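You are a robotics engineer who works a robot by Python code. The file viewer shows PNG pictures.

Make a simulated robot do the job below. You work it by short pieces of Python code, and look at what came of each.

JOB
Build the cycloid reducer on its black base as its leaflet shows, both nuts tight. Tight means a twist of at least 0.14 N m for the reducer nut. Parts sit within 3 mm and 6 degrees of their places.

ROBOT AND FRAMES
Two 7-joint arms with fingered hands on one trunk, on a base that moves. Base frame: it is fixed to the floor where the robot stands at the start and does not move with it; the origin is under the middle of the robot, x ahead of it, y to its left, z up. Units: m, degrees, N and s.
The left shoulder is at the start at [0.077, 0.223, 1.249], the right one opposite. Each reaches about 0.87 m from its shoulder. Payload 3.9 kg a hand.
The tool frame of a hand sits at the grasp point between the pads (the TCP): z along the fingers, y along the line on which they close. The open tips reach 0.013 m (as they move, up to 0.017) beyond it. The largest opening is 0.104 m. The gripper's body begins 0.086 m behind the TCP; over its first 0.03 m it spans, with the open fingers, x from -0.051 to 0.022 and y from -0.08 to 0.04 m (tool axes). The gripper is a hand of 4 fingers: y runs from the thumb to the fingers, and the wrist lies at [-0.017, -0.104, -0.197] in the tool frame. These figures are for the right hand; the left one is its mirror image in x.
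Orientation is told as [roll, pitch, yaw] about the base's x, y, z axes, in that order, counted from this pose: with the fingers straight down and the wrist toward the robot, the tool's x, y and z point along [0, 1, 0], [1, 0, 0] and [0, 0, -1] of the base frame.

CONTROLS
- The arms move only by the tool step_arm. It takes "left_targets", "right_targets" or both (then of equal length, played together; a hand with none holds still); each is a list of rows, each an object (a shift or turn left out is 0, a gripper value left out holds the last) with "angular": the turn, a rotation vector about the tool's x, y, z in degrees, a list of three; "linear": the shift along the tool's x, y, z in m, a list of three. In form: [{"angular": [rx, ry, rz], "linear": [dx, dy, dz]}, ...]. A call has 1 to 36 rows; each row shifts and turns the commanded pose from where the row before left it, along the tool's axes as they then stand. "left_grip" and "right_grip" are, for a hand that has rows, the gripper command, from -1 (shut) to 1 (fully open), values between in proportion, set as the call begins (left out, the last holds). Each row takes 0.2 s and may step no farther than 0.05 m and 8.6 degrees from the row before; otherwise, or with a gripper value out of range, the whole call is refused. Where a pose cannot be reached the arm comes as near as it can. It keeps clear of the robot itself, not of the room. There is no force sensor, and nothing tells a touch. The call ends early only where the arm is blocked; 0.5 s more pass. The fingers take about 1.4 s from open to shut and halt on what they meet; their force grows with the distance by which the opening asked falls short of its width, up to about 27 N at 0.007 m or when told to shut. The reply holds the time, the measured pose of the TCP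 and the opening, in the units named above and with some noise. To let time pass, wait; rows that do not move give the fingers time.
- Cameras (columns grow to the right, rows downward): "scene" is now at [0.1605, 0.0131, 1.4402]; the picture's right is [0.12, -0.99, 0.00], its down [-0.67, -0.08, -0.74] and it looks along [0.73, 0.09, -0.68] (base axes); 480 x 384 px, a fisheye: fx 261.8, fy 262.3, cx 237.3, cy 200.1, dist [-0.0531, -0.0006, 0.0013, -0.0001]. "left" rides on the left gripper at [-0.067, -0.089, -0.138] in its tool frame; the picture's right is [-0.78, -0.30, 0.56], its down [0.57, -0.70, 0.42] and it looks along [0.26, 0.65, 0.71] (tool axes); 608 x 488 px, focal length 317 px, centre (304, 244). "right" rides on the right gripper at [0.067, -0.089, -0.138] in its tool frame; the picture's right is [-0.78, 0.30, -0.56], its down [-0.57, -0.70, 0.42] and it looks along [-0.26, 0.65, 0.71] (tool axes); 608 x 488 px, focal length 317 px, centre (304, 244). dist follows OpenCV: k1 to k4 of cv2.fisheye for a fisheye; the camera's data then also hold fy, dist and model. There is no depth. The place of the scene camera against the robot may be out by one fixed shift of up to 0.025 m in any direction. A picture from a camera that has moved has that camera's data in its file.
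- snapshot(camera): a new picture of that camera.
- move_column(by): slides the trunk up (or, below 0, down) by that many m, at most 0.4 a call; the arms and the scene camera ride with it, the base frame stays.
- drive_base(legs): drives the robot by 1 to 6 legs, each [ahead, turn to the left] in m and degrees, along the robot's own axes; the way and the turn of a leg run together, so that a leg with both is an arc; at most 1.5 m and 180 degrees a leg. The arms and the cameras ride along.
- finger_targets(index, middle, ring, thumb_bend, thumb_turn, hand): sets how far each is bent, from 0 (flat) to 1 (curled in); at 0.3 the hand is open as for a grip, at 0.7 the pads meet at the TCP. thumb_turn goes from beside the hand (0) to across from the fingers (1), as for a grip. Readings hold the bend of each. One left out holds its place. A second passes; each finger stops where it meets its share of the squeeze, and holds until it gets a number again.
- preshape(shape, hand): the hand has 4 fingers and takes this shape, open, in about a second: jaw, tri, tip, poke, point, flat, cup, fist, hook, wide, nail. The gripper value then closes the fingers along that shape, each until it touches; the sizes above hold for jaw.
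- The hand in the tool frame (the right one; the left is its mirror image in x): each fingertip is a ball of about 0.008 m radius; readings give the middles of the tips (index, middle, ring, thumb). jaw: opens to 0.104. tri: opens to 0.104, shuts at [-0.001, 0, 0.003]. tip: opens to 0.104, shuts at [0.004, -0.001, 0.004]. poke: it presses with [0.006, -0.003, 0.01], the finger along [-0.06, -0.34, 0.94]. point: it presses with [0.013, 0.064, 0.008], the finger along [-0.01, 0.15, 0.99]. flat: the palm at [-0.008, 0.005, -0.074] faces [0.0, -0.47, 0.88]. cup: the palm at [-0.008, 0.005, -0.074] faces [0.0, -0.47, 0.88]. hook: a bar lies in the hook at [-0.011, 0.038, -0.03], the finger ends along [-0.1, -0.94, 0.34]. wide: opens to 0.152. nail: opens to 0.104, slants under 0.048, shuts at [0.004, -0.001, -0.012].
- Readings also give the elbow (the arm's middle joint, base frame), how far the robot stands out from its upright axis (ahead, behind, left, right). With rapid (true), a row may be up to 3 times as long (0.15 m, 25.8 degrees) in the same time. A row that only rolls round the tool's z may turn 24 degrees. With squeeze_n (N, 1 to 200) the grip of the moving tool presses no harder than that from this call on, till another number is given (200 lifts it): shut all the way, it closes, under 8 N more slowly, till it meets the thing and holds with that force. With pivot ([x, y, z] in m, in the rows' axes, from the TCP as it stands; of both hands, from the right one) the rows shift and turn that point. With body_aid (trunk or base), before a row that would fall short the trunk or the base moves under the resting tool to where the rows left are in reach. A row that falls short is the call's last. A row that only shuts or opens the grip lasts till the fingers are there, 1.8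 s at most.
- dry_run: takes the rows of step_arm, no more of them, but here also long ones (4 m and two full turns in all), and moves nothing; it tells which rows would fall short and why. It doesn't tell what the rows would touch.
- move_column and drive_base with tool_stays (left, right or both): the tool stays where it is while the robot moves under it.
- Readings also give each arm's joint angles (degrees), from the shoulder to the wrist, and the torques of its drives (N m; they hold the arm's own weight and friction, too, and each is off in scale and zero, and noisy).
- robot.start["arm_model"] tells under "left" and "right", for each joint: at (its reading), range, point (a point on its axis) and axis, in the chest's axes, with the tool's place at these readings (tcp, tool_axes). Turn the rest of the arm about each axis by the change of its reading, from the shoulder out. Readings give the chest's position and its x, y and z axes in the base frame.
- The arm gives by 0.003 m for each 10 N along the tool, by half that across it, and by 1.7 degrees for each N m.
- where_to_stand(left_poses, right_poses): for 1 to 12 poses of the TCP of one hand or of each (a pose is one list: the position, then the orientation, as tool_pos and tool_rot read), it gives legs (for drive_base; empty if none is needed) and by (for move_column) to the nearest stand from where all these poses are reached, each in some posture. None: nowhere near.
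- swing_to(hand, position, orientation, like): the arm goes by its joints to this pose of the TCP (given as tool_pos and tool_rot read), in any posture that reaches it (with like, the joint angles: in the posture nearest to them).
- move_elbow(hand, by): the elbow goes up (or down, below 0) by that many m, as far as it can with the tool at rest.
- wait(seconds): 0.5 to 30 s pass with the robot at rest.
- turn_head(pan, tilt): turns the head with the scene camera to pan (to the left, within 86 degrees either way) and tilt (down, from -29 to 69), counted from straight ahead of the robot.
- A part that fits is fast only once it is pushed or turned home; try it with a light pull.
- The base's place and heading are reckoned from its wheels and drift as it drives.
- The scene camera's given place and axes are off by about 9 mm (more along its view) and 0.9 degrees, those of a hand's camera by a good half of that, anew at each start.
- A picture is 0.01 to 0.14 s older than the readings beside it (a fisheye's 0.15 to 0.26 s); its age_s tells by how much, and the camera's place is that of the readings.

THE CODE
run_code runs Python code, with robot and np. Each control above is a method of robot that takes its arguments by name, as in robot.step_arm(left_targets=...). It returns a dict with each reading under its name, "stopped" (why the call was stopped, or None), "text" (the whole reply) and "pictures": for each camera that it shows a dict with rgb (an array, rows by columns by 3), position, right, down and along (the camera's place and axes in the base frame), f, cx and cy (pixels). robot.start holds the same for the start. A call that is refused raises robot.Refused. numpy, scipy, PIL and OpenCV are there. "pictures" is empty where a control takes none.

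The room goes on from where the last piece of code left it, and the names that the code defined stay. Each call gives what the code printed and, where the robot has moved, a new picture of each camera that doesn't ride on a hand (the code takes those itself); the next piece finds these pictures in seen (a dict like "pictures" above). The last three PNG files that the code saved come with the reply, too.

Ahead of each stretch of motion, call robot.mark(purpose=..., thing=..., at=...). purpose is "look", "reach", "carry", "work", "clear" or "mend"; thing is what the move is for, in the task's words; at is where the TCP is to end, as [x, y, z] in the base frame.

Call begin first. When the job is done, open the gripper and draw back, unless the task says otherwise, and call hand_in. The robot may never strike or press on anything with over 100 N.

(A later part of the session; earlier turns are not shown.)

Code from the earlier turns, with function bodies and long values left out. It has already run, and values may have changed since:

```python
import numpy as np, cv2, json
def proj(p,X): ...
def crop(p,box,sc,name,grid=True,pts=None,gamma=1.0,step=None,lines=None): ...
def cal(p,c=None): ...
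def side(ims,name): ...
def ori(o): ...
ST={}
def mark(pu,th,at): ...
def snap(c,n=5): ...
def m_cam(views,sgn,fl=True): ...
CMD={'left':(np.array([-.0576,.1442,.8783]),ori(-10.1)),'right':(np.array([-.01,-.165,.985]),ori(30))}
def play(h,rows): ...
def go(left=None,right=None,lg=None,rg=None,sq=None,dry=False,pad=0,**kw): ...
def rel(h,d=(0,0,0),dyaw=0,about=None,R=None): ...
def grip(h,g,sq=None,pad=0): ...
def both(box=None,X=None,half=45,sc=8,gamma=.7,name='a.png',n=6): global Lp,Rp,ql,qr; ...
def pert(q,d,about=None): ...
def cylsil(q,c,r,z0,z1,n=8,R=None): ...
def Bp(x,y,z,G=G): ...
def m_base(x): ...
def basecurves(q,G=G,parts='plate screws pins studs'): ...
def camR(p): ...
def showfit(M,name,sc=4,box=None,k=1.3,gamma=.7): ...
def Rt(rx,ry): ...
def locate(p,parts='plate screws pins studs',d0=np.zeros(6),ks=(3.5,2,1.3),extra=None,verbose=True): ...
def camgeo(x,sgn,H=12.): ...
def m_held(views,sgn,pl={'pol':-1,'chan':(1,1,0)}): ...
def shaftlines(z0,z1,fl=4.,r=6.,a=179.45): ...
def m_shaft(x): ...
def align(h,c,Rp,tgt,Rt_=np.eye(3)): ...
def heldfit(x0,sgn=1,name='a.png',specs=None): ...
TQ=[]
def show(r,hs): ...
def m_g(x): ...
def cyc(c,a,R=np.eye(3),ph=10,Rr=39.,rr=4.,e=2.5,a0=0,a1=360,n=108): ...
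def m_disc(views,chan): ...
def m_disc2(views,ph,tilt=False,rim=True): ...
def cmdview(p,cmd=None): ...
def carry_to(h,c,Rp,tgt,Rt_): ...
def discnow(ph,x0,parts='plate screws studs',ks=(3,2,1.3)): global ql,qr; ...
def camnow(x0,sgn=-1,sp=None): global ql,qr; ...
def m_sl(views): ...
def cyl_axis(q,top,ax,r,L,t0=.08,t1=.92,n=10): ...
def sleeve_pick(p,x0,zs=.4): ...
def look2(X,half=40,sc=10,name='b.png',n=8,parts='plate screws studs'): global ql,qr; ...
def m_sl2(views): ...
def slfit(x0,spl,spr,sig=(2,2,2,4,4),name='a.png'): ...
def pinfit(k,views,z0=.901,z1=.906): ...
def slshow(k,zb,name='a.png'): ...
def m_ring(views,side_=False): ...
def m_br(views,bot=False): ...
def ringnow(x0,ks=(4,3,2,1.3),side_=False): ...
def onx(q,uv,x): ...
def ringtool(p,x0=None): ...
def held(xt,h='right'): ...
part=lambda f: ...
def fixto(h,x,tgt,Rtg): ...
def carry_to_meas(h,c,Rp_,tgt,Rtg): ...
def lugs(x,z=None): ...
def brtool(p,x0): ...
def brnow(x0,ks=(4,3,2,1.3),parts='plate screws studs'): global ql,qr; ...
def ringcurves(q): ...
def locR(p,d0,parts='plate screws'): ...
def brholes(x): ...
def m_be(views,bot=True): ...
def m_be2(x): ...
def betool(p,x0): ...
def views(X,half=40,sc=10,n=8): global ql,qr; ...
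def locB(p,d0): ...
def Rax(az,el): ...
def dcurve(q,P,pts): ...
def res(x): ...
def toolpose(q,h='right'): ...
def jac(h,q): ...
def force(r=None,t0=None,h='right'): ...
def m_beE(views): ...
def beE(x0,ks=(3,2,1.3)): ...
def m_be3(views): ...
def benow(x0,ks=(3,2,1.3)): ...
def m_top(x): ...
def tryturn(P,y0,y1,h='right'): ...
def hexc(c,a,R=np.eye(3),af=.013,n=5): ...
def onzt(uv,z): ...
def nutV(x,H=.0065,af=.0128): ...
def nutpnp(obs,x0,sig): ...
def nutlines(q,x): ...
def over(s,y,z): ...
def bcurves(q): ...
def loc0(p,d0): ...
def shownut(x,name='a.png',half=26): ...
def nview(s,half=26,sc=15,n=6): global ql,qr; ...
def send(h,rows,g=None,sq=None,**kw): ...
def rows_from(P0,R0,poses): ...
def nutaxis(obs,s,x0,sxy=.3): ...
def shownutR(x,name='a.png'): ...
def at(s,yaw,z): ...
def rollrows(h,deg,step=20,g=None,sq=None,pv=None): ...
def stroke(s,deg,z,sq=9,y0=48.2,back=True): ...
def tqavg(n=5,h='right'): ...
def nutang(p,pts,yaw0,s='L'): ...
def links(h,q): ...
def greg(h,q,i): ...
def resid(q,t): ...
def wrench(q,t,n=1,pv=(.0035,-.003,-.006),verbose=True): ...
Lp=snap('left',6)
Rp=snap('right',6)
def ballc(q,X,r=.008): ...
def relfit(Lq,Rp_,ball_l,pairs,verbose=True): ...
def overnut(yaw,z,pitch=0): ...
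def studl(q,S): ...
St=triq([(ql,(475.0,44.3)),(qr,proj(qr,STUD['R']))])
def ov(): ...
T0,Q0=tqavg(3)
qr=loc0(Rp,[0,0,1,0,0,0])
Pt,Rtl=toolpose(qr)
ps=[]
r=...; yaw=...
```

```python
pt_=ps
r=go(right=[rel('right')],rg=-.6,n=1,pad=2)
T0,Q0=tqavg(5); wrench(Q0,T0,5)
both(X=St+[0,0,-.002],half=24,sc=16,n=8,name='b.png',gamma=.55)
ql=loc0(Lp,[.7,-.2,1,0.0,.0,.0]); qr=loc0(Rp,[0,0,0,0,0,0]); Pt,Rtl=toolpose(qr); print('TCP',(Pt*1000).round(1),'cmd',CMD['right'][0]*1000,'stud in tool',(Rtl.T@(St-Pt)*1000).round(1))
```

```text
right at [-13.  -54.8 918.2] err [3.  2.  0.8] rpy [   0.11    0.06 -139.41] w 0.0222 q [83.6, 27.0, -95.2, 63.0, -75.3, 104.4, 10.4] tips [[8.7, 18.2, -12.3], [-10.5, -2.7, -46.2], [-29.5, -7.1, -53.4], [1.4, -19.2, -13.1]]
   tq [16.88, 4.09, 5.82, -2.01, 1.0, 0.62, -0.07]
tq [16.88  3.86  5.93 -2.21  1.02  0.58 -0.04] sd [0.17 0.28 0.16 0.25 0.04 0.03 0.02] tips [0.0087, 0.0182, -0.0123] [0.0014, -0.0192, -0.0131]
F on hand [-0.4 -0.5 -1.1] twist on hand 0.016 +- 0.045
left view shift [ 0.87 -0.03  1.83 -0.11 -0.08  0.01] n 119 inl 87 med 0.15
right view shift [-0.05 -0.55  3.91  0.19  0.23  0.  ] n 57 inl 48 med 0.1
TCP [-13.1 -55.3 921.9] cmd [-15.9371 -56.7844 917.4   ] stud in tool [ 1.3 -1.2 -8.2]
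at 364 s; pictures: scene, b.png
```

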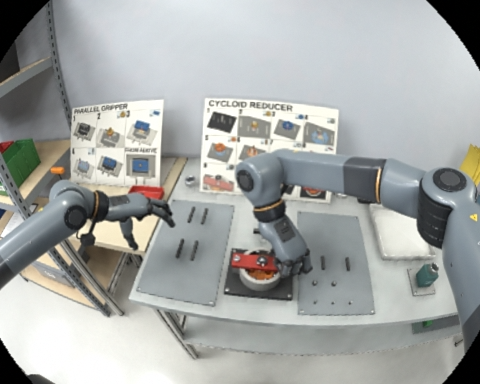

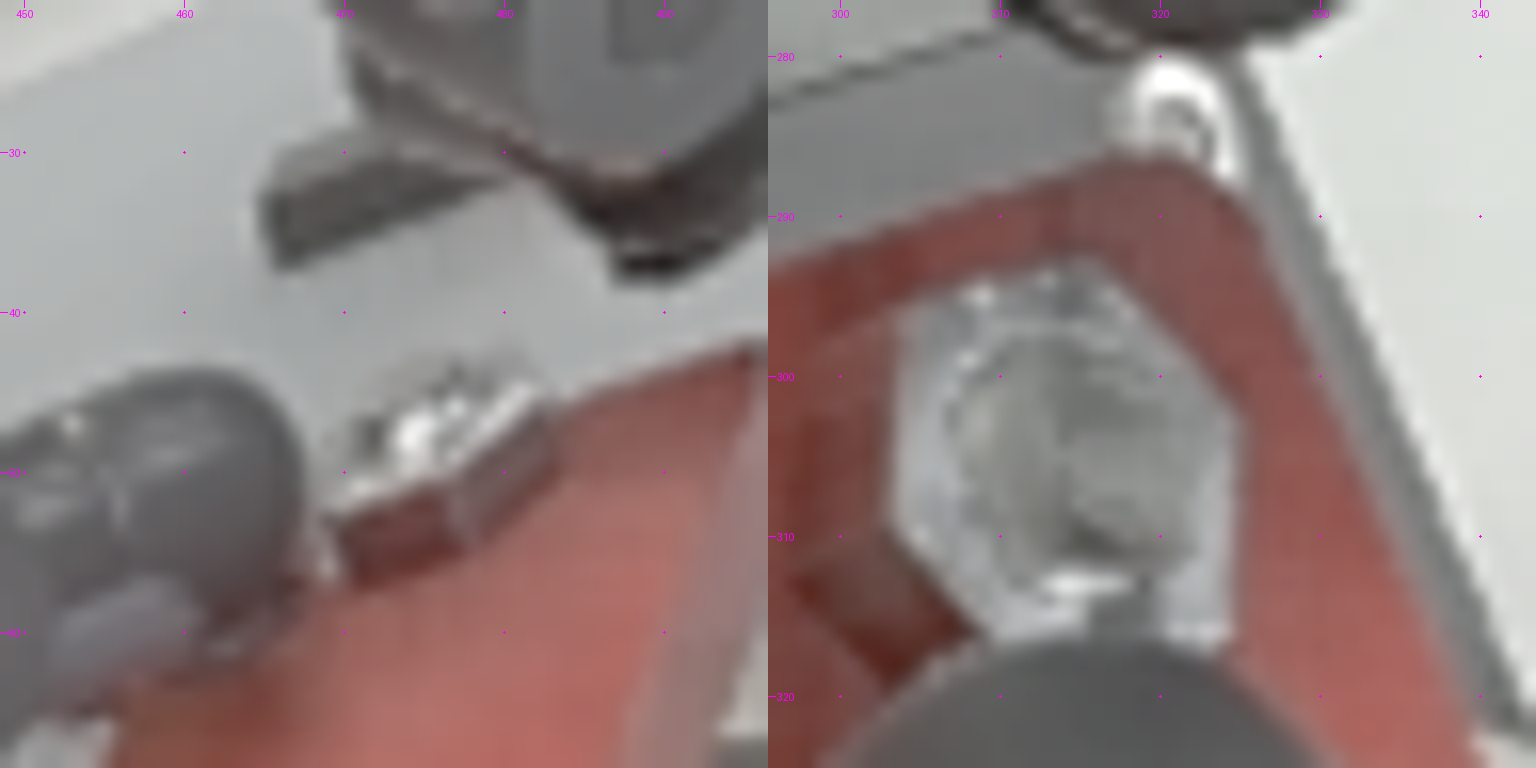

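```python
qz=cmdview(Rp,(np.zeros(3),ori(0)))
def ang(hy,pts,y0):
    x=nutpnp([(qz,k,i,uv) for k,i,uv in pts],[-3,3,9,y0,0,0],[3,3,1.5,30,.5,.5]); print('   hand',hy,'nut in tool',x[3].round(1),'nut in bench',(hy+x[3]).round(1))
ang(-69.2,[('t',0,(311,289.3)),('t',1,(303.3,299)),('t',2,(307.5,313.2)),('t',5,(322.3,295)),('t',4,(326.7,309))],10)
ang(-105.2,[('t',0,(309.5,293.7)),('t',1,(304.3,303.7)),('t',5,(321.5,296)),('b',1,(297.3,307.5))],20)
ang(-125.6,[('t',0,(309,295)),('t',1,(305.3,307)),('t',5,(320.7,294.5)),('t',4,(328,307.5)),('b',1,(298.5,310))],30)
ang(-139.4,[('t',0,(304,296)),('t',1,(303.3,309)),('t',5,(315.3,292.5)),('t',4,(325,303)),('t',3,(324.5,316.5))],45)
print('left nut, at the end')
ang(-143.8,[('t',0,(308.7,293.7)),('t',1,(304.3,306.5)),('t',5,(320.3,294)),('t',4,(328,307)),('t',2,(311.3,318.7))],30)
# depth of the pinch: thumb ball in the left picture
tips=np.array(ST['right_fingertips']); R=ori(-139.4)
for zt in(-8.,-9.,-10.):
    n=onzt((314.3,306),zt)/1000; P=np.r_[St[:2],.9278]-R@n
    print(zt,(n*1000).round(1),'TCP',(P*1000).round(1),'thumb px',proj(ql,P+R@tips[3]).round(1),'nut px',proj(ql,np.r_[St[:2],.9278]).round(1))
n=onzt((314.3,306),-9)/1000; P=np.r_[St[:2],.9278]-R@n
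crop(ql,(440,15,510,70),16,'a.png',gamma=.55,lines=[ballc(ql,P+R@tips[3],.0083),ballc(ql,P+R@tips[0],.007)]);
```

```text
[-3.5  3.8  9.7 11.8  0.  -0.1] sd [0.8 0.6 1.1 0.8 0.5 0.5] res [-0.1  0.6 -0.  -0.4  0.1 -0.1  0.   0.1  0.  -0.2]
   hand -69.2 nut in tool 11.8 nut in bench -57.4
[-3.5  2.   8.2 22.3 -0.1  0.1] sd [0.8 0.6 1.2 1.1 0.5 0.5] res [ 0.4 -0.4 -0.1  0.3 -0.1 -0.  -0.2  0.1]
   hand -105.2 nut in tool 22.3 nut in bench -82.9
[-3.6  1.5  8.4 31.9  0.  -0.1] sd [0.7 0.6 1.1 0.8 0.5 0.5] res [ 0.3 -0.4  0.  -0.1 -0.1  0.6  0.2 -0.4 -0.4  0.3]
   hand -125.6 nut in tool 31.9 nut in bench -93.7
[-4.6  3.6  9.3 45.7 -0.2  0.1] sd [0.7 0.6 1.1 0.8 0.5 0.5] res [ 0.5 -0.4  0.   0.5 -0.   0.1 -0.2 -0.2 -0.3 -0. ]
   hand -139.4 nut in tool 45.7 nut in bench -93.7
left nut, at the end
[-4.5  2.8  9.7 30.1 -0.1 -0.3] sd [0.7 0.6 1.1 0.8 0.5 0.5] res [-0.1  0.  -0.1 -0.7 -0.1  0.6 -0.4 -0.1  0.7  0.2]
   hand -143.8 nut in tool 30.1 nut in bench -113.7
-8.0 [ 3.  -3.8 -8. ] TCP [-16.1 -55.7 919.8] thumb px [459.2  52.5] nut px [474.8  46.6]
-9.0 [ 3.5 -4.4 -9. ] TCP [-16.9 -55.7 918.8] thumb px [460.4  53.1] nut px [474.8  46.6]
-10.0 [  4.1  -5.1 -10. ] TCP [-17.8 -55.7 917.8] thumb px [461.5  53.7] nut px [474.8  46.6]
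at 364 s; pictures: a.png
```

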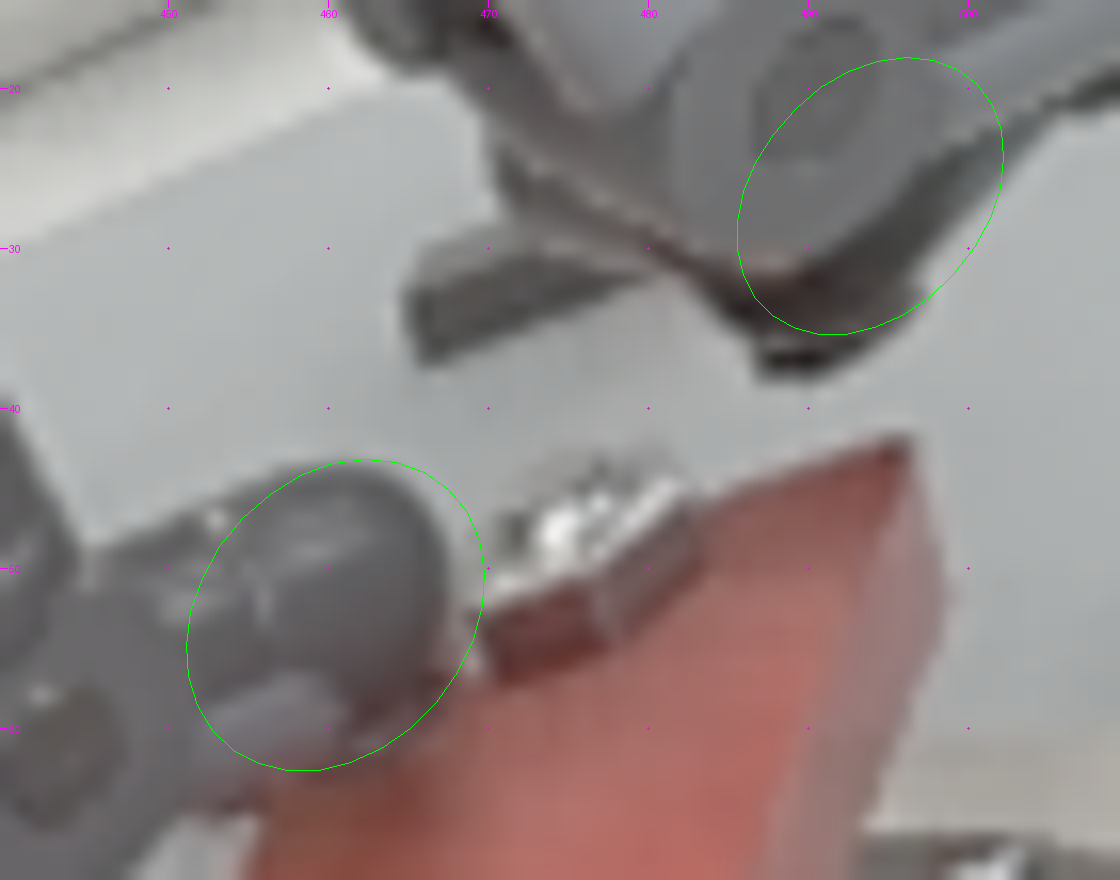

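```python
yaw=-165.
w=at('R',yaw,.9155); w=(w[0]+[-.0005,.0003,0],w[1])
mark('mend','reducer nut',w[0])
r=go(right=[w],w=7.5)
T0,Q0=tqavg(4); wrench(Q0,T0,4)
pa=snap('right',4)
mark('work','reducer nut',at('R',yaw-38,.9155)[0])
r=go(right=[rel('right')],rg=-1,sq=200,n=1,pad=3)
T1,Q1=tqavg(3); wrench(Q1,T1,3)
pb=snap('right',4)
r=rollrows('right',24,step=12); yaw-=24
Tl,Ql=tqavg(5); w_=wrench(Ql,Tl,5); pc=snap('right',4)
side([crop(cal(p),(290,280,342,332),10,None,gamma=.6) for p in (pa,pb,pc)],'a.png')
```

```text
right at [-13.4 -51.9 914.8] err [ 2.2  3.1 -0.7] rpy [   0.03   -0.03 -164.94] w 0.0222 q [79.1, 29.4, -91.4, 59.5, -67.0, 101.4, 28.8] tips [[8.7, 18.2, -12.3], [-10.5, -2.7, -46.2], [-29.5, -7.1, -53.4], [1.4, -19.2, -13.1]]
   tq [16.55, 3.82, 5.57, -1.71, 1.34, 0.58, 0.04]
tq [17.11  4.1   5.94 -1.72  1.25  0.54 -0.05] sd [0.41 0.2  0.36 0.13 0.06 0.04 0.06] tips [0.0087, 0.0182, -0.0123] [0.0014, -0.0192, -0.0131]
F on hand [-0.  -0.4 -0.8] twist on hand 0.012 +- 0.046
right at [-14.2 -52.8 917.7] err [1.4 2.2 2.2] rpy [  -0.04    0.02 -164.95] w 0.0053 q [79.2, 29.4, -91.4, 59.6, -67.0, 101.6, 28.8] tips [[8.0, 8.0, -10.5], [-11.1, -3.1, -57.5], [-30.5, -5.2, -63.0], [0.6, -14.9, -13.2]]
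   tq [16.57, 2.61, 6.17, -0.97, 1.41, -0.05, -0.12]
tq [16.5   2.62  6.   -1.49  1.3  -0.05 -0.11] sd [0.4  0.51 0.32 0.49 0.15 0.1  0.07] tips [0.008, 0.008, -0.0105] [0.0006, -0.0149, -0.0132]
F on hand [-0.4 -2.6  1.8] twist on hand 0.054 +- 0.049
right at [-13.2 -53.3 917.8] err [1.1 0.7 2.3] rpy [  0.2    0.34 171.22] w 0.0042 q [75.2, 34.7, -87.7, 62.3, -61.0, 94.2, 47.5] tips [[8.0, 8.0, -10.5], [-11.2, -2.2, -57.0], [-30.5, -5.0, -63.9], [-4.9, -13.7, -13.9]]
   tq [15.6, 1.11, 7.17, -0.26, 2.22, -0.76, -0.14]
tq [15.99  1.16  6.73 -0.45  2.07 -0.67 -0.13] sd [0.43 0.42 0.47 0.23 0.23 0.16 0.05] tips [0.008, 0.008, -0.0105] [-0.0034, -0.0149, -0.013]
F on hand [ 0.7 -6.4  3.2] twist on hand 0.181 +- 0.043
at 373 s; pictures: scene, a.png
```

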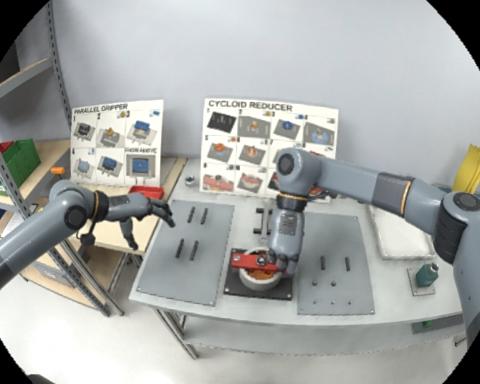

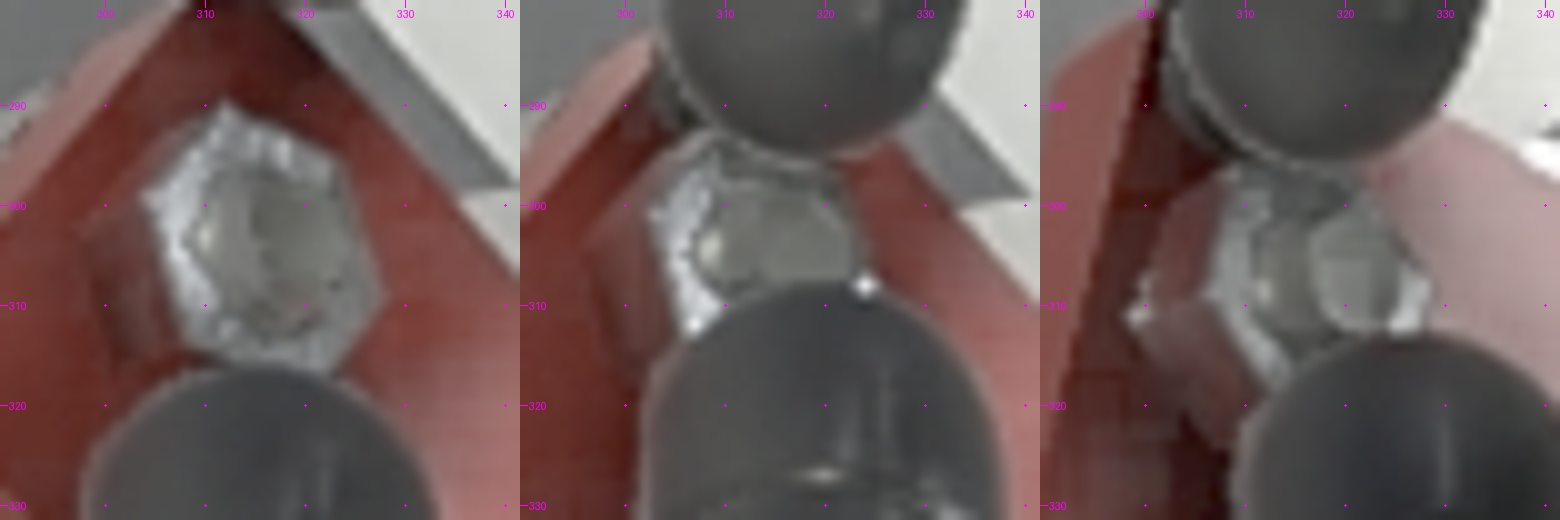

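```python
P,R=CMD['right']; piv=P+R@np.array([.001,-.009,0])
r=go(right=[rel('right',(0,0,-2.2))],n=1)
r=go(right=[rel('right',(0,0,-.3),dyaw=-8,about=piv)],n=2); yaw-=8
Tl,Ql=tqavg(5); w_=wrench(Ql,Tl,5); pd=snap('right',6)
side([crop(cal(p),(292,282,340,330),16,None,gamma=.6) for p in (pc,pd)],'a.png')
```

```text
right at [-12.5 -52.2 918. ] err [1.8 1.8 4.7] rpy [  0.1    0.42 171.38] w 0.0034 q [75.2, 34.7, -87.7, 62.3, -61.0, 94.2, 47.3] tips [[8.0, 8.0, -10.5], [-11.2, -2.2, -57.0], [-30.0, -4.4, -63.8], [-3.1, -14.9, -12.9]]
   tq [13.48, 0.65, 5.36, -0.95, 1.5, -0.8, -0.11]
right at [-13.2 -52.5 917.9] err [0.7 0.2 4.9] rpy [ -0.21   0.15 163.82] w 0.0036 q [73.7, 36.5, -86.5, 63.5, -59.2, 91.1, 52.8] tips [[8.0, 8.0, -10.5], [-11.2, -2.2, -57.0], [-30.0, -4.4, -63.8], [-3.1, -14.9, -12.9]]
   tq [14.27, 1.31, 5.49, -0.64, 1.32, -1.47, -0.02]
tq [14.05  2.76  4.47 -1.28  0.74 -0.53  0.05] sd [0.3  1.68 1.04 0.74 0.59 0.86 0.11] tips [0.008, 0.008, -0.0105] [0.0017, -0.0156, -0.0132]
F on hand [ 0.2 -2.   7.7] twist on hand 0.274 +- 0.043
at 376 s; pictures: scene, a.png
```

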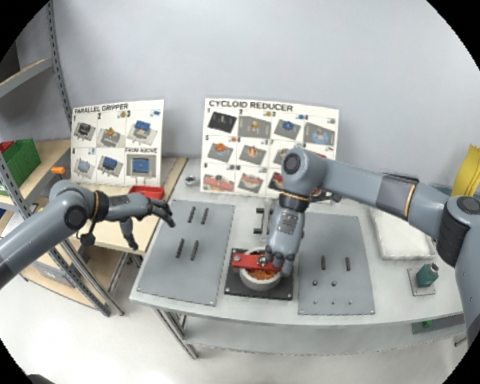

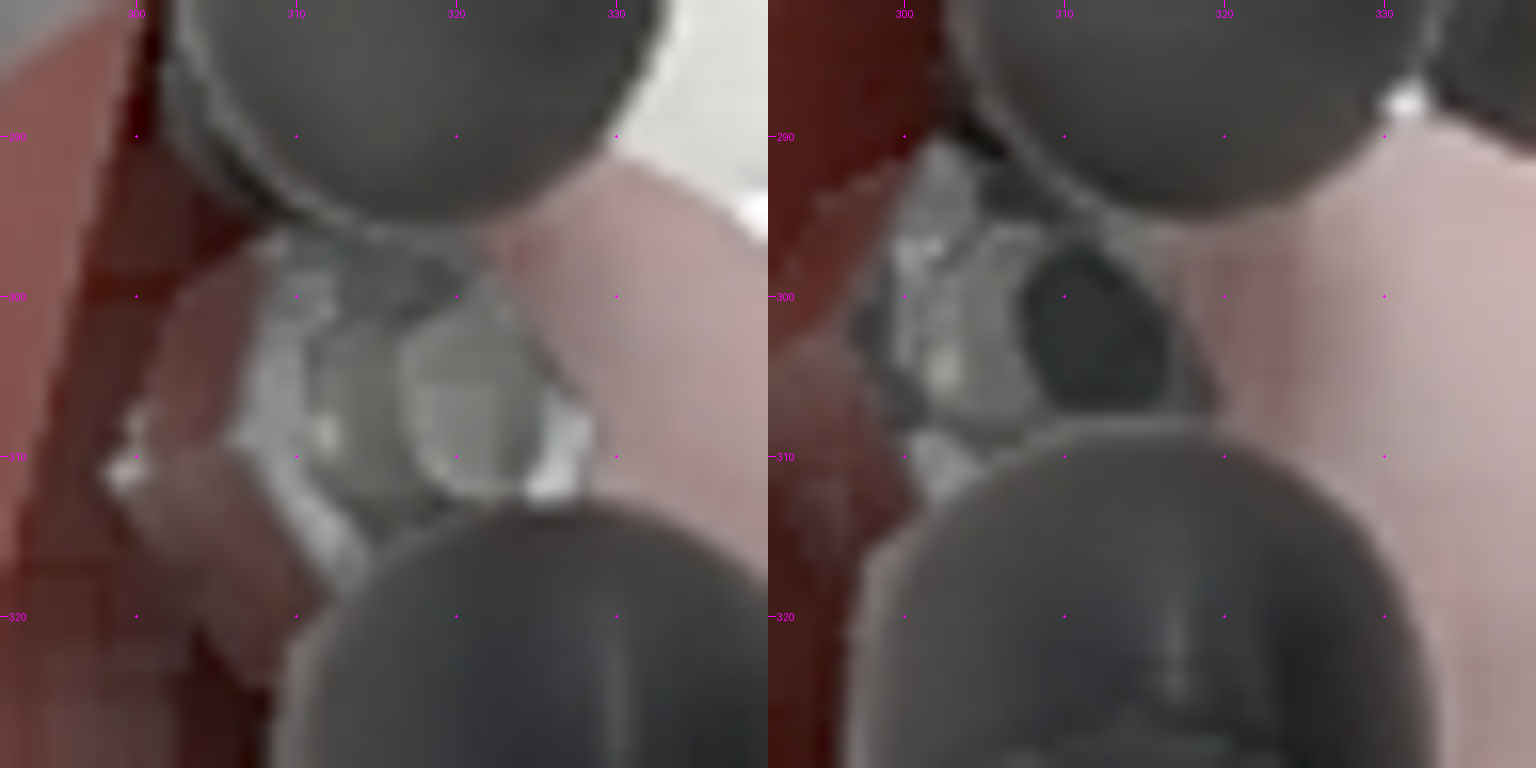

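```python
Tl,Ql=tqavg(8); w_=wrench(Ql,Tl,8)
r=robot.wait(seconds=.5); show(r,['right'])
pe=snap('right',8)
ang(171.2,[('t',0,(309,295.8)),('t',1,(306,309)),('t',2,(314.3,318)),('t',4,(328.5,307.8)),('b',1,(298.8,311.3))],30)
ang(163.8,[('t',0,(302,290.2)),('t',1,(296.4,302)),('t',2,(302,312.8)),('t',4,(319.8,306.5))],20)
side([crop(cal(p),(284,280,336,332),15,None,gamma=.55) for p in (pd,pe)],'a.png')
```

```text
tq [13.72  4.48  4.07 -1.81  0.3  -0.03  0.07] sd [0.38 1.35 0.58 0.49 0.42 0.58 0.05] tips [0.008, 0.008, -0.0105] [0.0017, -0.0156, -0.0132]
F on hand [0.1 1.2 6.9] twist on hand 0.192 +- 0.041
right at [-12.5 -48.2 917.8] err [1.4 4.6 4.8] rpy [ -0.39   0.07 163.63] w 0.0041 q [73.7, 36.2, -86.4, 63.4, -59.0, 90.9, 52.9] tips [[8.0, 8.0, -10.5], [-11.2, -2.2, -57.0], [-30.0, -4.4, -63.8], [1.7, -15.6, -13.2]]
   tq [13.38, 4.45, 3.96, -1.84, 0.15, 0.19, 0.1]
[-2.5  0.3  6.6 33.7 -0.2  0.3] sd [0.7 0.6 1.1 0.9 0.5 0.5] res [ 0.4 -0.3 -0.1 -1.2 -0.1  2.1 -0.2 -0.7  0.  -0. ]
   hand 171.2 nut in tool 33.7 nut in bench 204.9
[-3.4  5.8  6.1 21.3 -0.1  0.1] sd [0.8 0.6 1.2 0.9 0.5 0.5] res [ 0.2  0.  -0.3 -1.4  0.2  1.6 -0.  -0.3]
   hand 163.8 nut in tool 21.3 nut in bench 185.1
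at 380 s; pictures: scene, a.png
```

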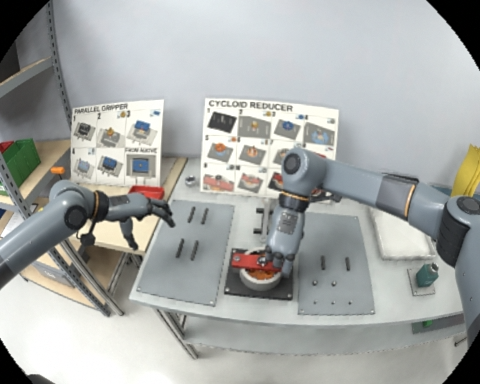

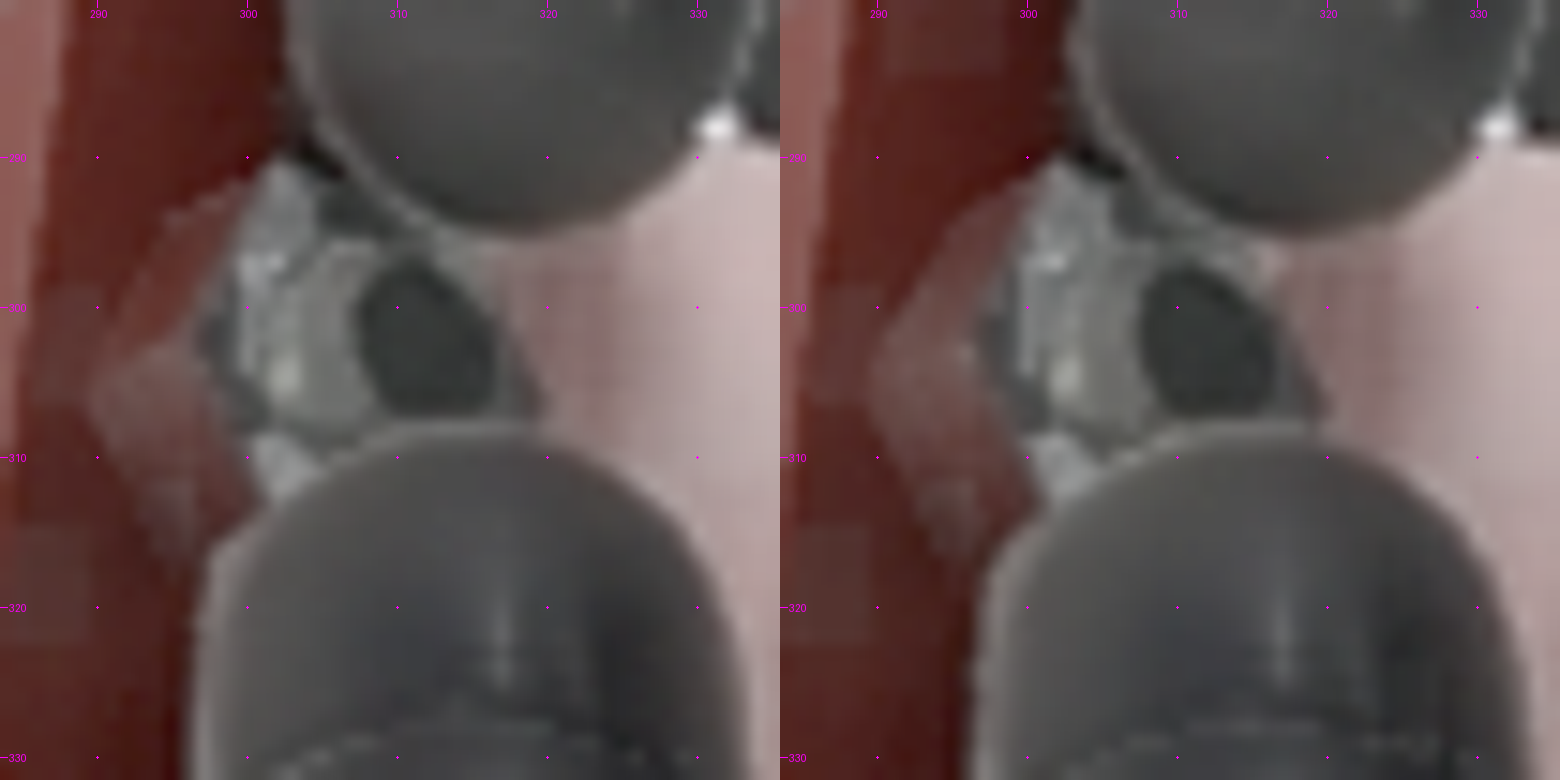

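```python
Tl,Ql=tqavg(10); w_=wrench(Ql,Tl,10)
print(TQ[-3:])
for h_,q_,t_ in TQ[-6:]: print(q_[-1],end=' '); wrench(np.array(q_),np.array(t_),1)
```

```text
tq [13.54  4.53  3.74 -1.58  0.24  0.26  0.03] sd [0.4  0.49 0.26 0.46 0.07 0.1  0.04] tips [0.008, 0.008, -0.0105] [0.0017, -0.0156, -0.0132]
F on hand [1.  2.  6.8] twist on hand 0.092 +- 0.040
[('right', [75.2, 34.7, -87.7, 62.3, -61.0, 94.2, 47.3], [13.48, 0.65, 5.36, -0.95, 1.5, -0.8, -0.11]), ('right', [73.7, 36.5, -86.5, 63.5, -59.2, 91.1, 52.8], [14.27, 1.31, 5.49, -0.64, 1.32, -1.47, -0.02]), ('right', [73.7, 36.2, -86.4, 63.4, -59.0, 90.9, 52.9], [13.38, 4.45, 3.96, -1.84, 0.15, 0.19, 0.1])]
28.8 F on hand [ 0.9 -0.4 -0. ] twist on hand 0.129 +- 0.065
28.8 F on hand [-0.  -3.   1.6] twist on hand 0.049 +- 0.065
47.5 F on hand [ 0.8 -7.2  3.1] twist on hand 0.206 +- 0.064
47.3 F on hand [ 1.5 -5.6  7.7] twist on hand 0.227 +- 0.064
52.8 F on hand [-0.8 -6.6  8.8] twist on hand 0.410 +- 0.063
52.9 F on hand [0.6 2.1 6.9] twist on hand 0.173 +- 0.063
at 385 s; pictures: scene
```

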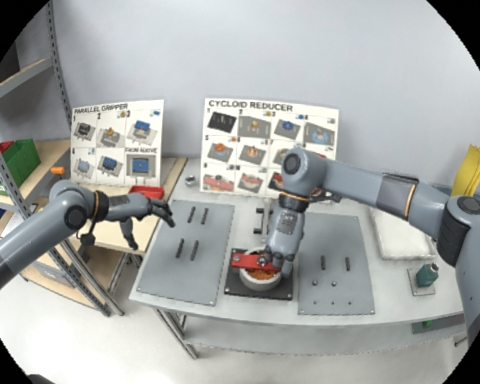

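```python
P,R=CMD['right']; piv=P+R@np.array([.004,-.005,0])
r=go(right=[rel('right',(0,0,0),dyaw=-8,about=piv)],n=2); yaw-=8
wrench(np.array(r['right_joint angles']),np.array(r['right_joint torques']),1)
TT=[]
for i in range(6):
    r=robot.wait(seconds=.5); TT.append(r['right_joint torques']); wrench(np.array(r['right_joint angles']),np.array(TT[-1]),1)
show(r,['right']); wrench(np.array(r['right_joint angles']),np.mean(TT,0),6)
pf=snap('right',8)
side([crop(cal(p),(284,280,336,332),15,None,gamma=.55) for p in (pe,pf)],'a.png')
```

```text
right at [-11.6 -48.7 917.1] err [1.6 3.5 4.1] rpy [  0.01   0.15 155.66] w 0.0042 q [72.4, 38.5, -85.4, 65.6, -57.7, 87.1, 59.3] tips [[8.0, 8.0, -10.5], [-11.2, -2.2, -57.0], [-30.0, -4.4, -63.8], [0.0, -15.5, -13.6]]
   tq [13.03, 4.72, 4.15, -0.67, 0.4, 0.11, -0.04]
F on hand [1.3 0.7 7.1] twist on hand 0.051 +- 0.063
F on hand [0.5 0.4 6.7] twist on hand 0.170 +- 0.063
F on hand [0.  0.4 6.5] twist on hand 0.026 +- 0.063
F on hand [ 0.2 -0.2  7.1] twist on hand -0.046 +- 0.063
F on hand [0.5 0.1 7.1] twist on hand 0.020 +- 0.063
F on hand [0.7 0.1 7.7] twist on hand 0.041 +- 0.063
F on hand [0.2 0.3 7.6] twist on hand 0.116 +- 0.063
right at [-11.6 -48.7 917.1] err [1.6 3.6 4.1] rpy [  0.02   0.09 155.63] w 0.0042 q [72.4, 38.6, -85.3, 65.6, -57.7, 87.1, 59.4] tips [[8.0, 8.0, -10.5], [-11.2, -2.2, -57.0], [-30.0, -4.4, -63.8], [0.0, -15.5, -13.6]]
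   tq [13.39, 3.79, 4.16, -1.89, 0.36, -0.12, -0.03]
F on hand [0.4 0.2 7.1] twist on hand 0.051 +- 0.042
at 389 s; pictures: scene, a.png
```

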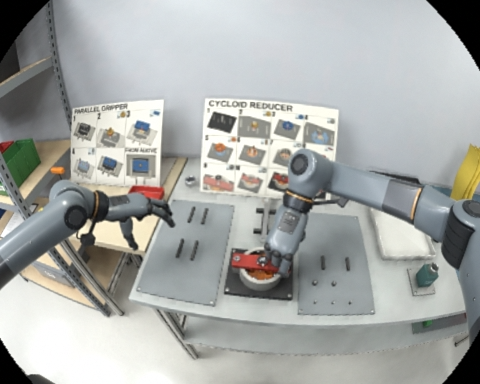

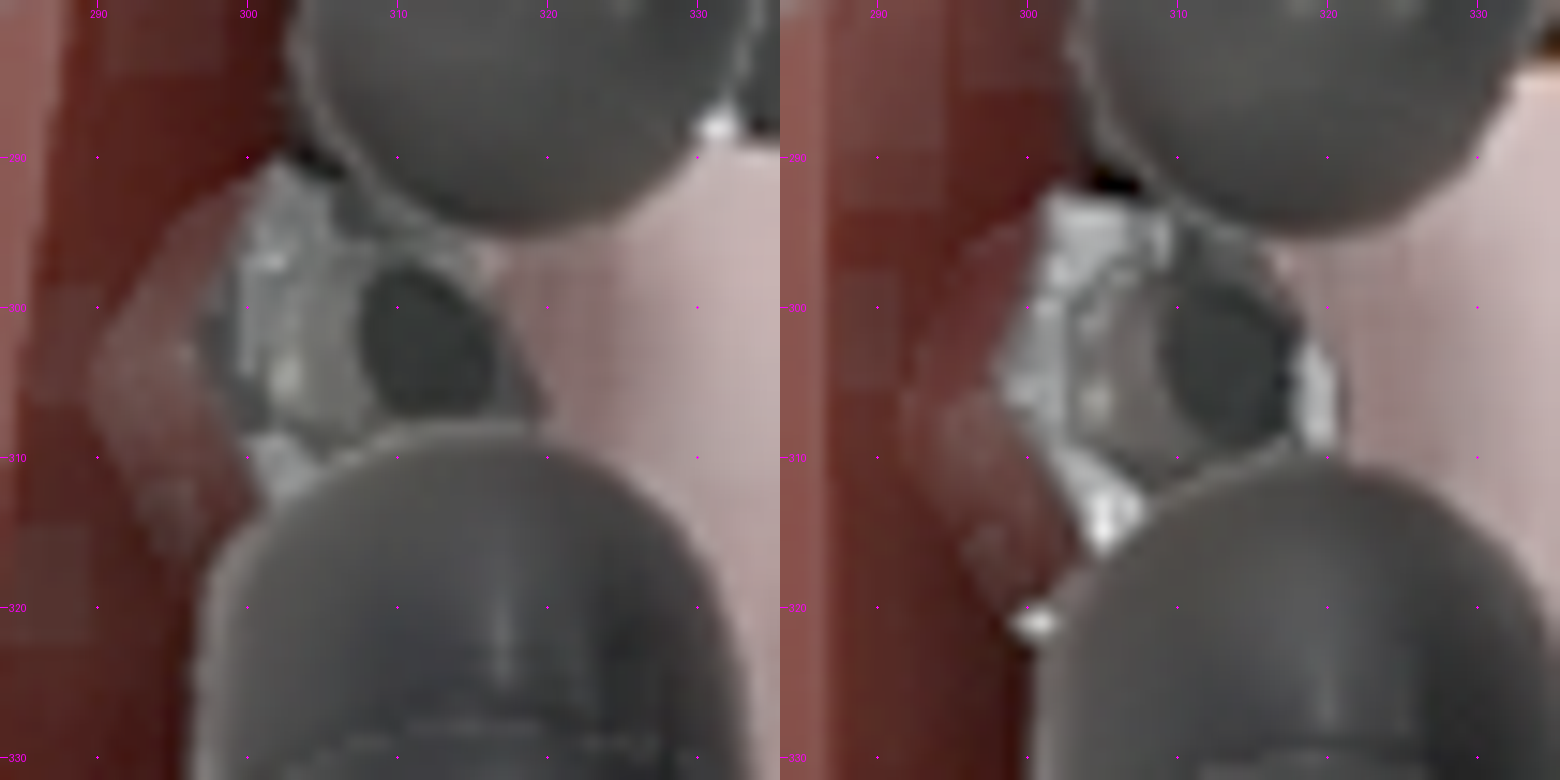

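```python
yaw=-187.
w=at('R',yaw,.9150); w=(w[0]+[-.0005,.0003,0],w[1])
mark('work','reducer nut',w[0])
r=go(right=[rel('right',(0,0,1.5))],rg=-.65,n=1,pad=1)
print(r['right_width'])
if r['right_width']>.014:
    r=go(right=[w],w=7.5)
    T0,Q0=tqavg(2); T0,Q0=tqavg(5); wrench(Q0,T0,5)
    pa=snap('right',6); pla=snap('left',6)
    side([crop(cal(pa),(286,280,338,332),15,None,gamma=.55),crop(cal(pla),(450,22,502,74),15,None,gamma=.55)],'a.png')
```

```text
right at [-12.1 -50.3 914.8] err [1.1 2.  0.3] rpy [ -0.17   0.12 155.07] w 0.0187 q [72.1, 39.1, -85.3, 66.2, -57.8, 86.6, 59.7] tips [[8.4, 15.2, -11.1], [-11.0, -2.6, -45.4], [-30.2, -6.0, -53.3], [1.4, -18.7, -13.0]]
   tq [16.63, 3.68, 6.46, -1.11, 1.43, 0.34, -0.06]
0.0187
right at [-12.5 -52.4 916. ] err [2.  1.6 1. ] rpy [  0.11   0.1  173.28] w 0.0183 q [75.2, 34.0, -87.8, 61.7, -61.5, 95.1, 45.6] tips [[8.4, 15.2, -11.1], [-11.7, -3.9, -46.0], [-30.2, -6.0, -53.3], [1.4, -18.7, -13.0]]
   tq [15.86, 4.63, 6.8, -1.21, 1.41, 0.35, -0.03]
tq [16.38  4.01  6.52 -1.34  1.4   0.4  -0.03] sd [0.74 0.88 0.39 0.18 0.01 0.06 0.  ] tips [0.0084, 0.0152, -0.0111] [0.0014, -0.0187, -0.013]
tq [16.76  4.11  6.43 -1.2   1.37  0.39 -0.06] sd [0.52 0.33 0.27 0.33 0.03 0.03 0.02] tips [0.0084, 0.0152, -0.0111] [0.0014, -0.0187, -0.013]
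F on hand [ 0.1 -0.6 -0.2] twist on hand 0.003 +- 0.044
at 394 s; pictures: scene, a.png
```

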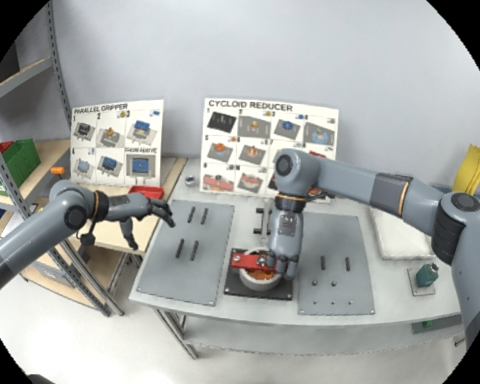

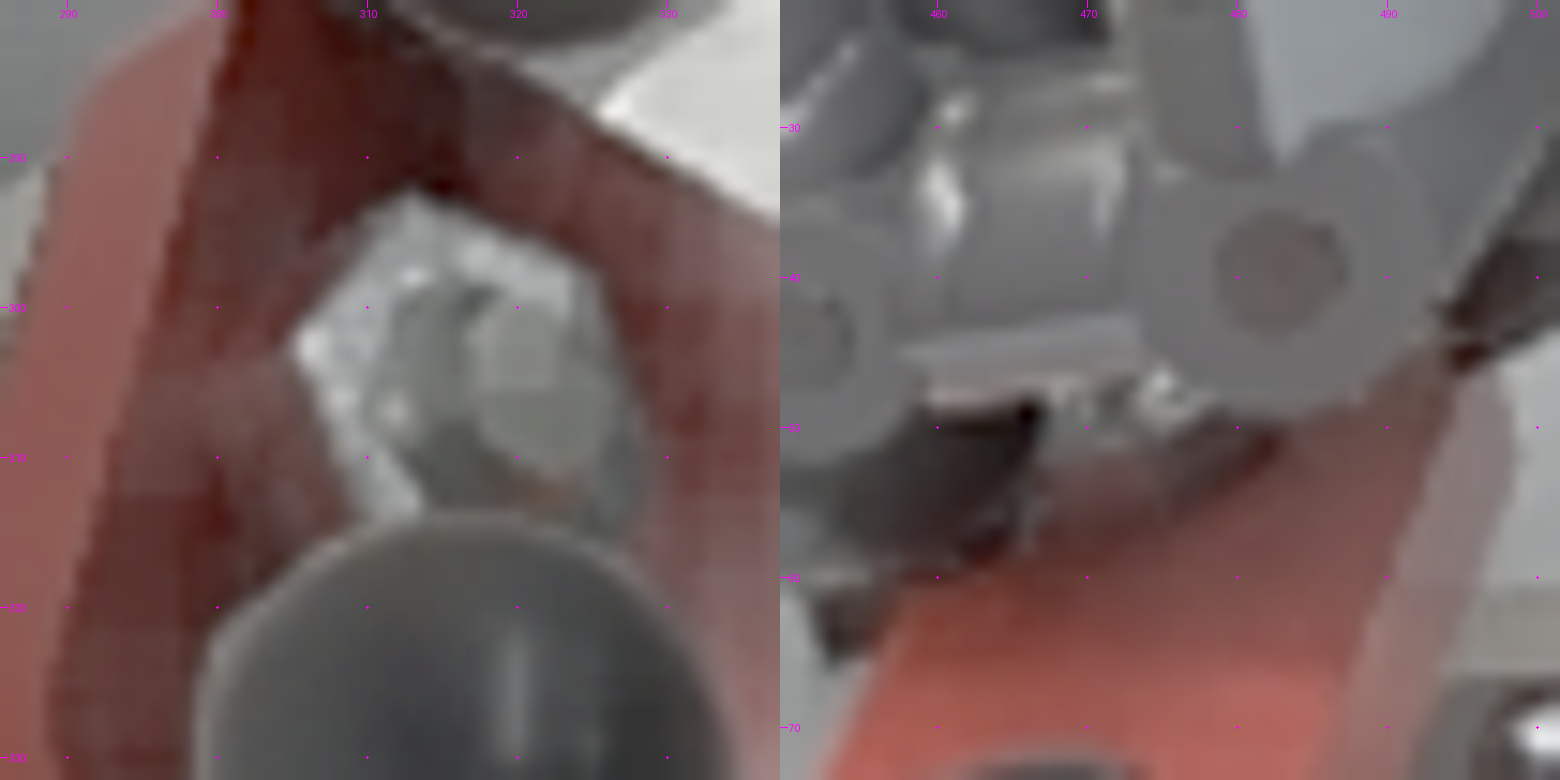

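```python
ang(173.3,[('t',0,(313,292)),('t',1,(305,302.3)),('t',5,(325,297.5)),('t',4,(329.3,311.5))],12)
r=go(right=[rel('right',(0,0,-.7))],rg=-1,sq=200,n=1,pad=3)
pb=snap('right',4)
def rd(n):
    TT=[];xs=[]
    for i in range(n):
        r=robot.wait(seconds=.5); TT.append(r['right_joint torques']); xs.append(wrench(np.array(r['right_joint angles']),np.array(TT[-1]),1,verbose=False)[5])
    show(r,['right']); print(np.round(xs,2)); return wrench(np.array(r['right_joint angles']),np.mean(TT,0),n)
r=rollrows('right',20,step=10); yaw-=20
w_=rd(6); pc=snap('right',8)
side([crop(cal(p),(286,280,338,332),15,None,gamma=.55) for p in (pb,pc)],'a.png')
```

```text
[-4.8  2.6 10.8 13.  -0.2 -0.2] sd [0.8 0.6 1.2 1.  0.5 0.5] res [-0.   0.6  0.5 -0.5 -0.5  0.  -0.1 -0.1]
   hand 173.3 nut in tool 13.0 nut in bench 186.3
right at [-13.9 -52.7 917. ] err [0.5 1.3 2.7] rpy [  0.08  -0.04 173.14] w 0.0062 q [75.1, 34.1, -87.7, 61.8, -61.4, 95.0, 45.8] tips [[7.6, 7.7, -12.0], [-10.8, -3.9, -55.1], [-29.9, -7.7, -62.5], [-0.5, -16.3, -13.8]]
   tq [16.57, 4.15, 6.05, -1.42, 1.2, 0.14, -0.09]
right at [-13.8 -53.1 915.2] err [-0.6  0.5  0.9] rpy [ -0.13   0.02 153.24] w 0.006 q [71.5, 39.9, -84.8, 66.9, -57.7, 86.0, 61.0] tips [[7.6, 7.7, -12.0], [-10.5, -1.9, -58.2], [-29.8, -3.8, -64.7], [-4.0, -15.8, -13.9]]
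   tq [16.15, 2.54, 6.73, -0.87, 1.68, -0.85, -0.16]
right at [-13.7 -53.1 915.4] err [-0.5  0.5  1.1] rpy [ -0.17  -0.01 153.36] w 0.005 q [71.5, 39.9, -84.7, 66.9, -57.7, 86.0, 60.9] tips [[8.0, 8.3, -11.1], [-10.5, -1.9, -58.2], [-29.8, -3.8, -64.7], [-2.9, -15.8, -14.2]]
   tq [16.36, 2.64, 7.0, -1.7, 1.38, -0.64, -0.11]
[0.16 0.03 0.12 0.08 0.1  0.12]
F on hand [-2.1 -4.   2.8] twist on hand 0.100 +- 0.042
at 400 s; pictures: scene, a.png
```

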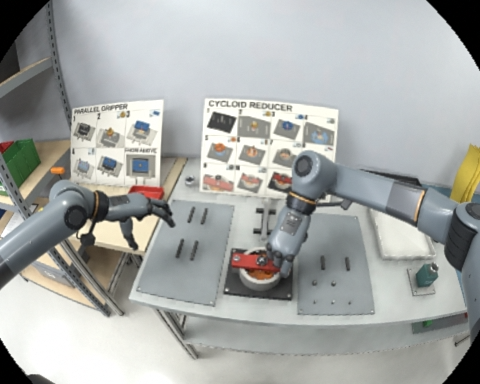

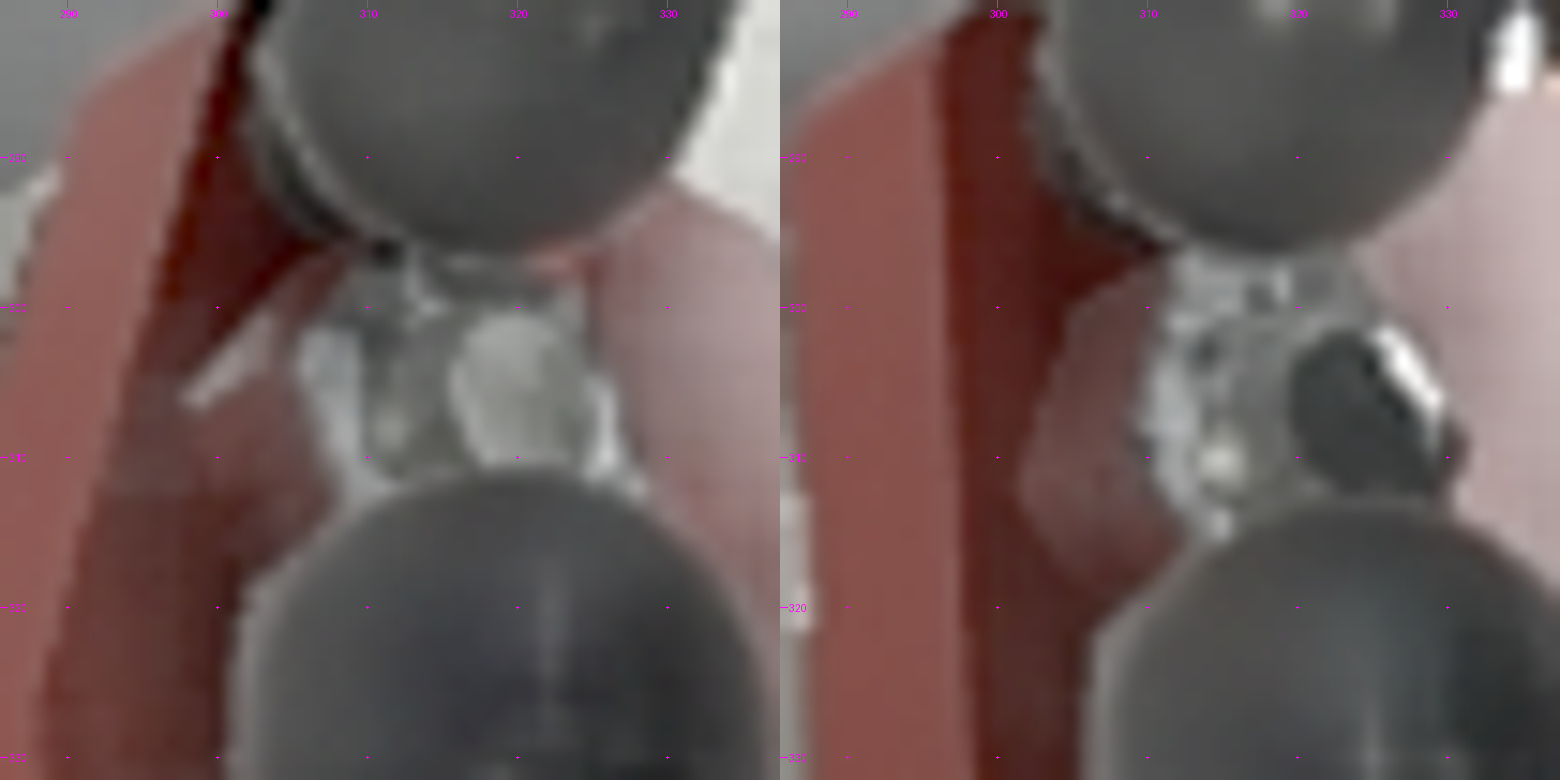

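```python
ang(153.3,[('t',0,(312,296)),('t',1,(308.7,309)),('t',5,(323.3,296.2)),('t',4,(331.3,309))],30)
P,R=CMD['right']; piv=P+R@np.array([.001,-.009,0])
r=go(right=[rel('right',(0,0,-1.8)),rel('right',(0,0,-2),dyaw=-5,about=piv)],n=2); yaw-=5
wrench(np.array(r['right_joint angles']),np.array(r['right_joint torques']),1)
pd=snap('right',8)
w_=rd(5); pe=snap('right',8)
side([crop(cal(p),(286,280,338,332),15,None,gamma=.55) for p in (pd,pe)],'a.png')
```

```text
[-4.3  0.3  9.8 32.7  0.1  0. ] sd [0.8 0.6 1.2 0.9 0.5 0.5] res [ 0.2  0.3 -0.3 -0.2  0.1  0.3 -0.  -0.5]
   hand 153.3 nut in tool 32.7 nut in bench 186.0
right at [-11.9 -53.5 916.6] err [ 0.8 -0.6  4.3] rpy [ -0.27   0.15 148.14] w 0.0052 q [70.6, 41.5, -84.1, 68.7, -57.2, 83.2, 65.1] tips [[8.0, 8.3, -11.1], [-10.5, -1.9, -58.2], [-29.8, -3.8, -64.7], [1.5, -16.4, -12.5]]
   tq [15.12, 1.68, 6.67, -0.84, 1.33, -1.25, -0.26]
F on hand [-2.2 -6.3  6.3] twist on hand 0.067 +- 0.063
right at [-11.9 -53.5 916.6] err [ 0.8 -0.6  4.3] rpy [ -0.3    0.12 148.06] w 0.0053 q [70.6, 41.6, -84.1, 68.7, -57.1, 83.1, 65.1] tips [[8.0, 8.3, -11.1], [-10.5, -1.9, -58.2], [-29.8, -3.8, -64.7], [1.5, -16.4, -12.5]]
   tq [15.47, 1.24, 6.23, -0.58, 1.38, -1.28, -0.27]
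[0.12 0.04 0.05 0.09 0.05]
F on hand [-2.1 -6.4  6.5] twist on hand 0.070 +- 0.043
at 403 s; pictures: scene, a.png
```

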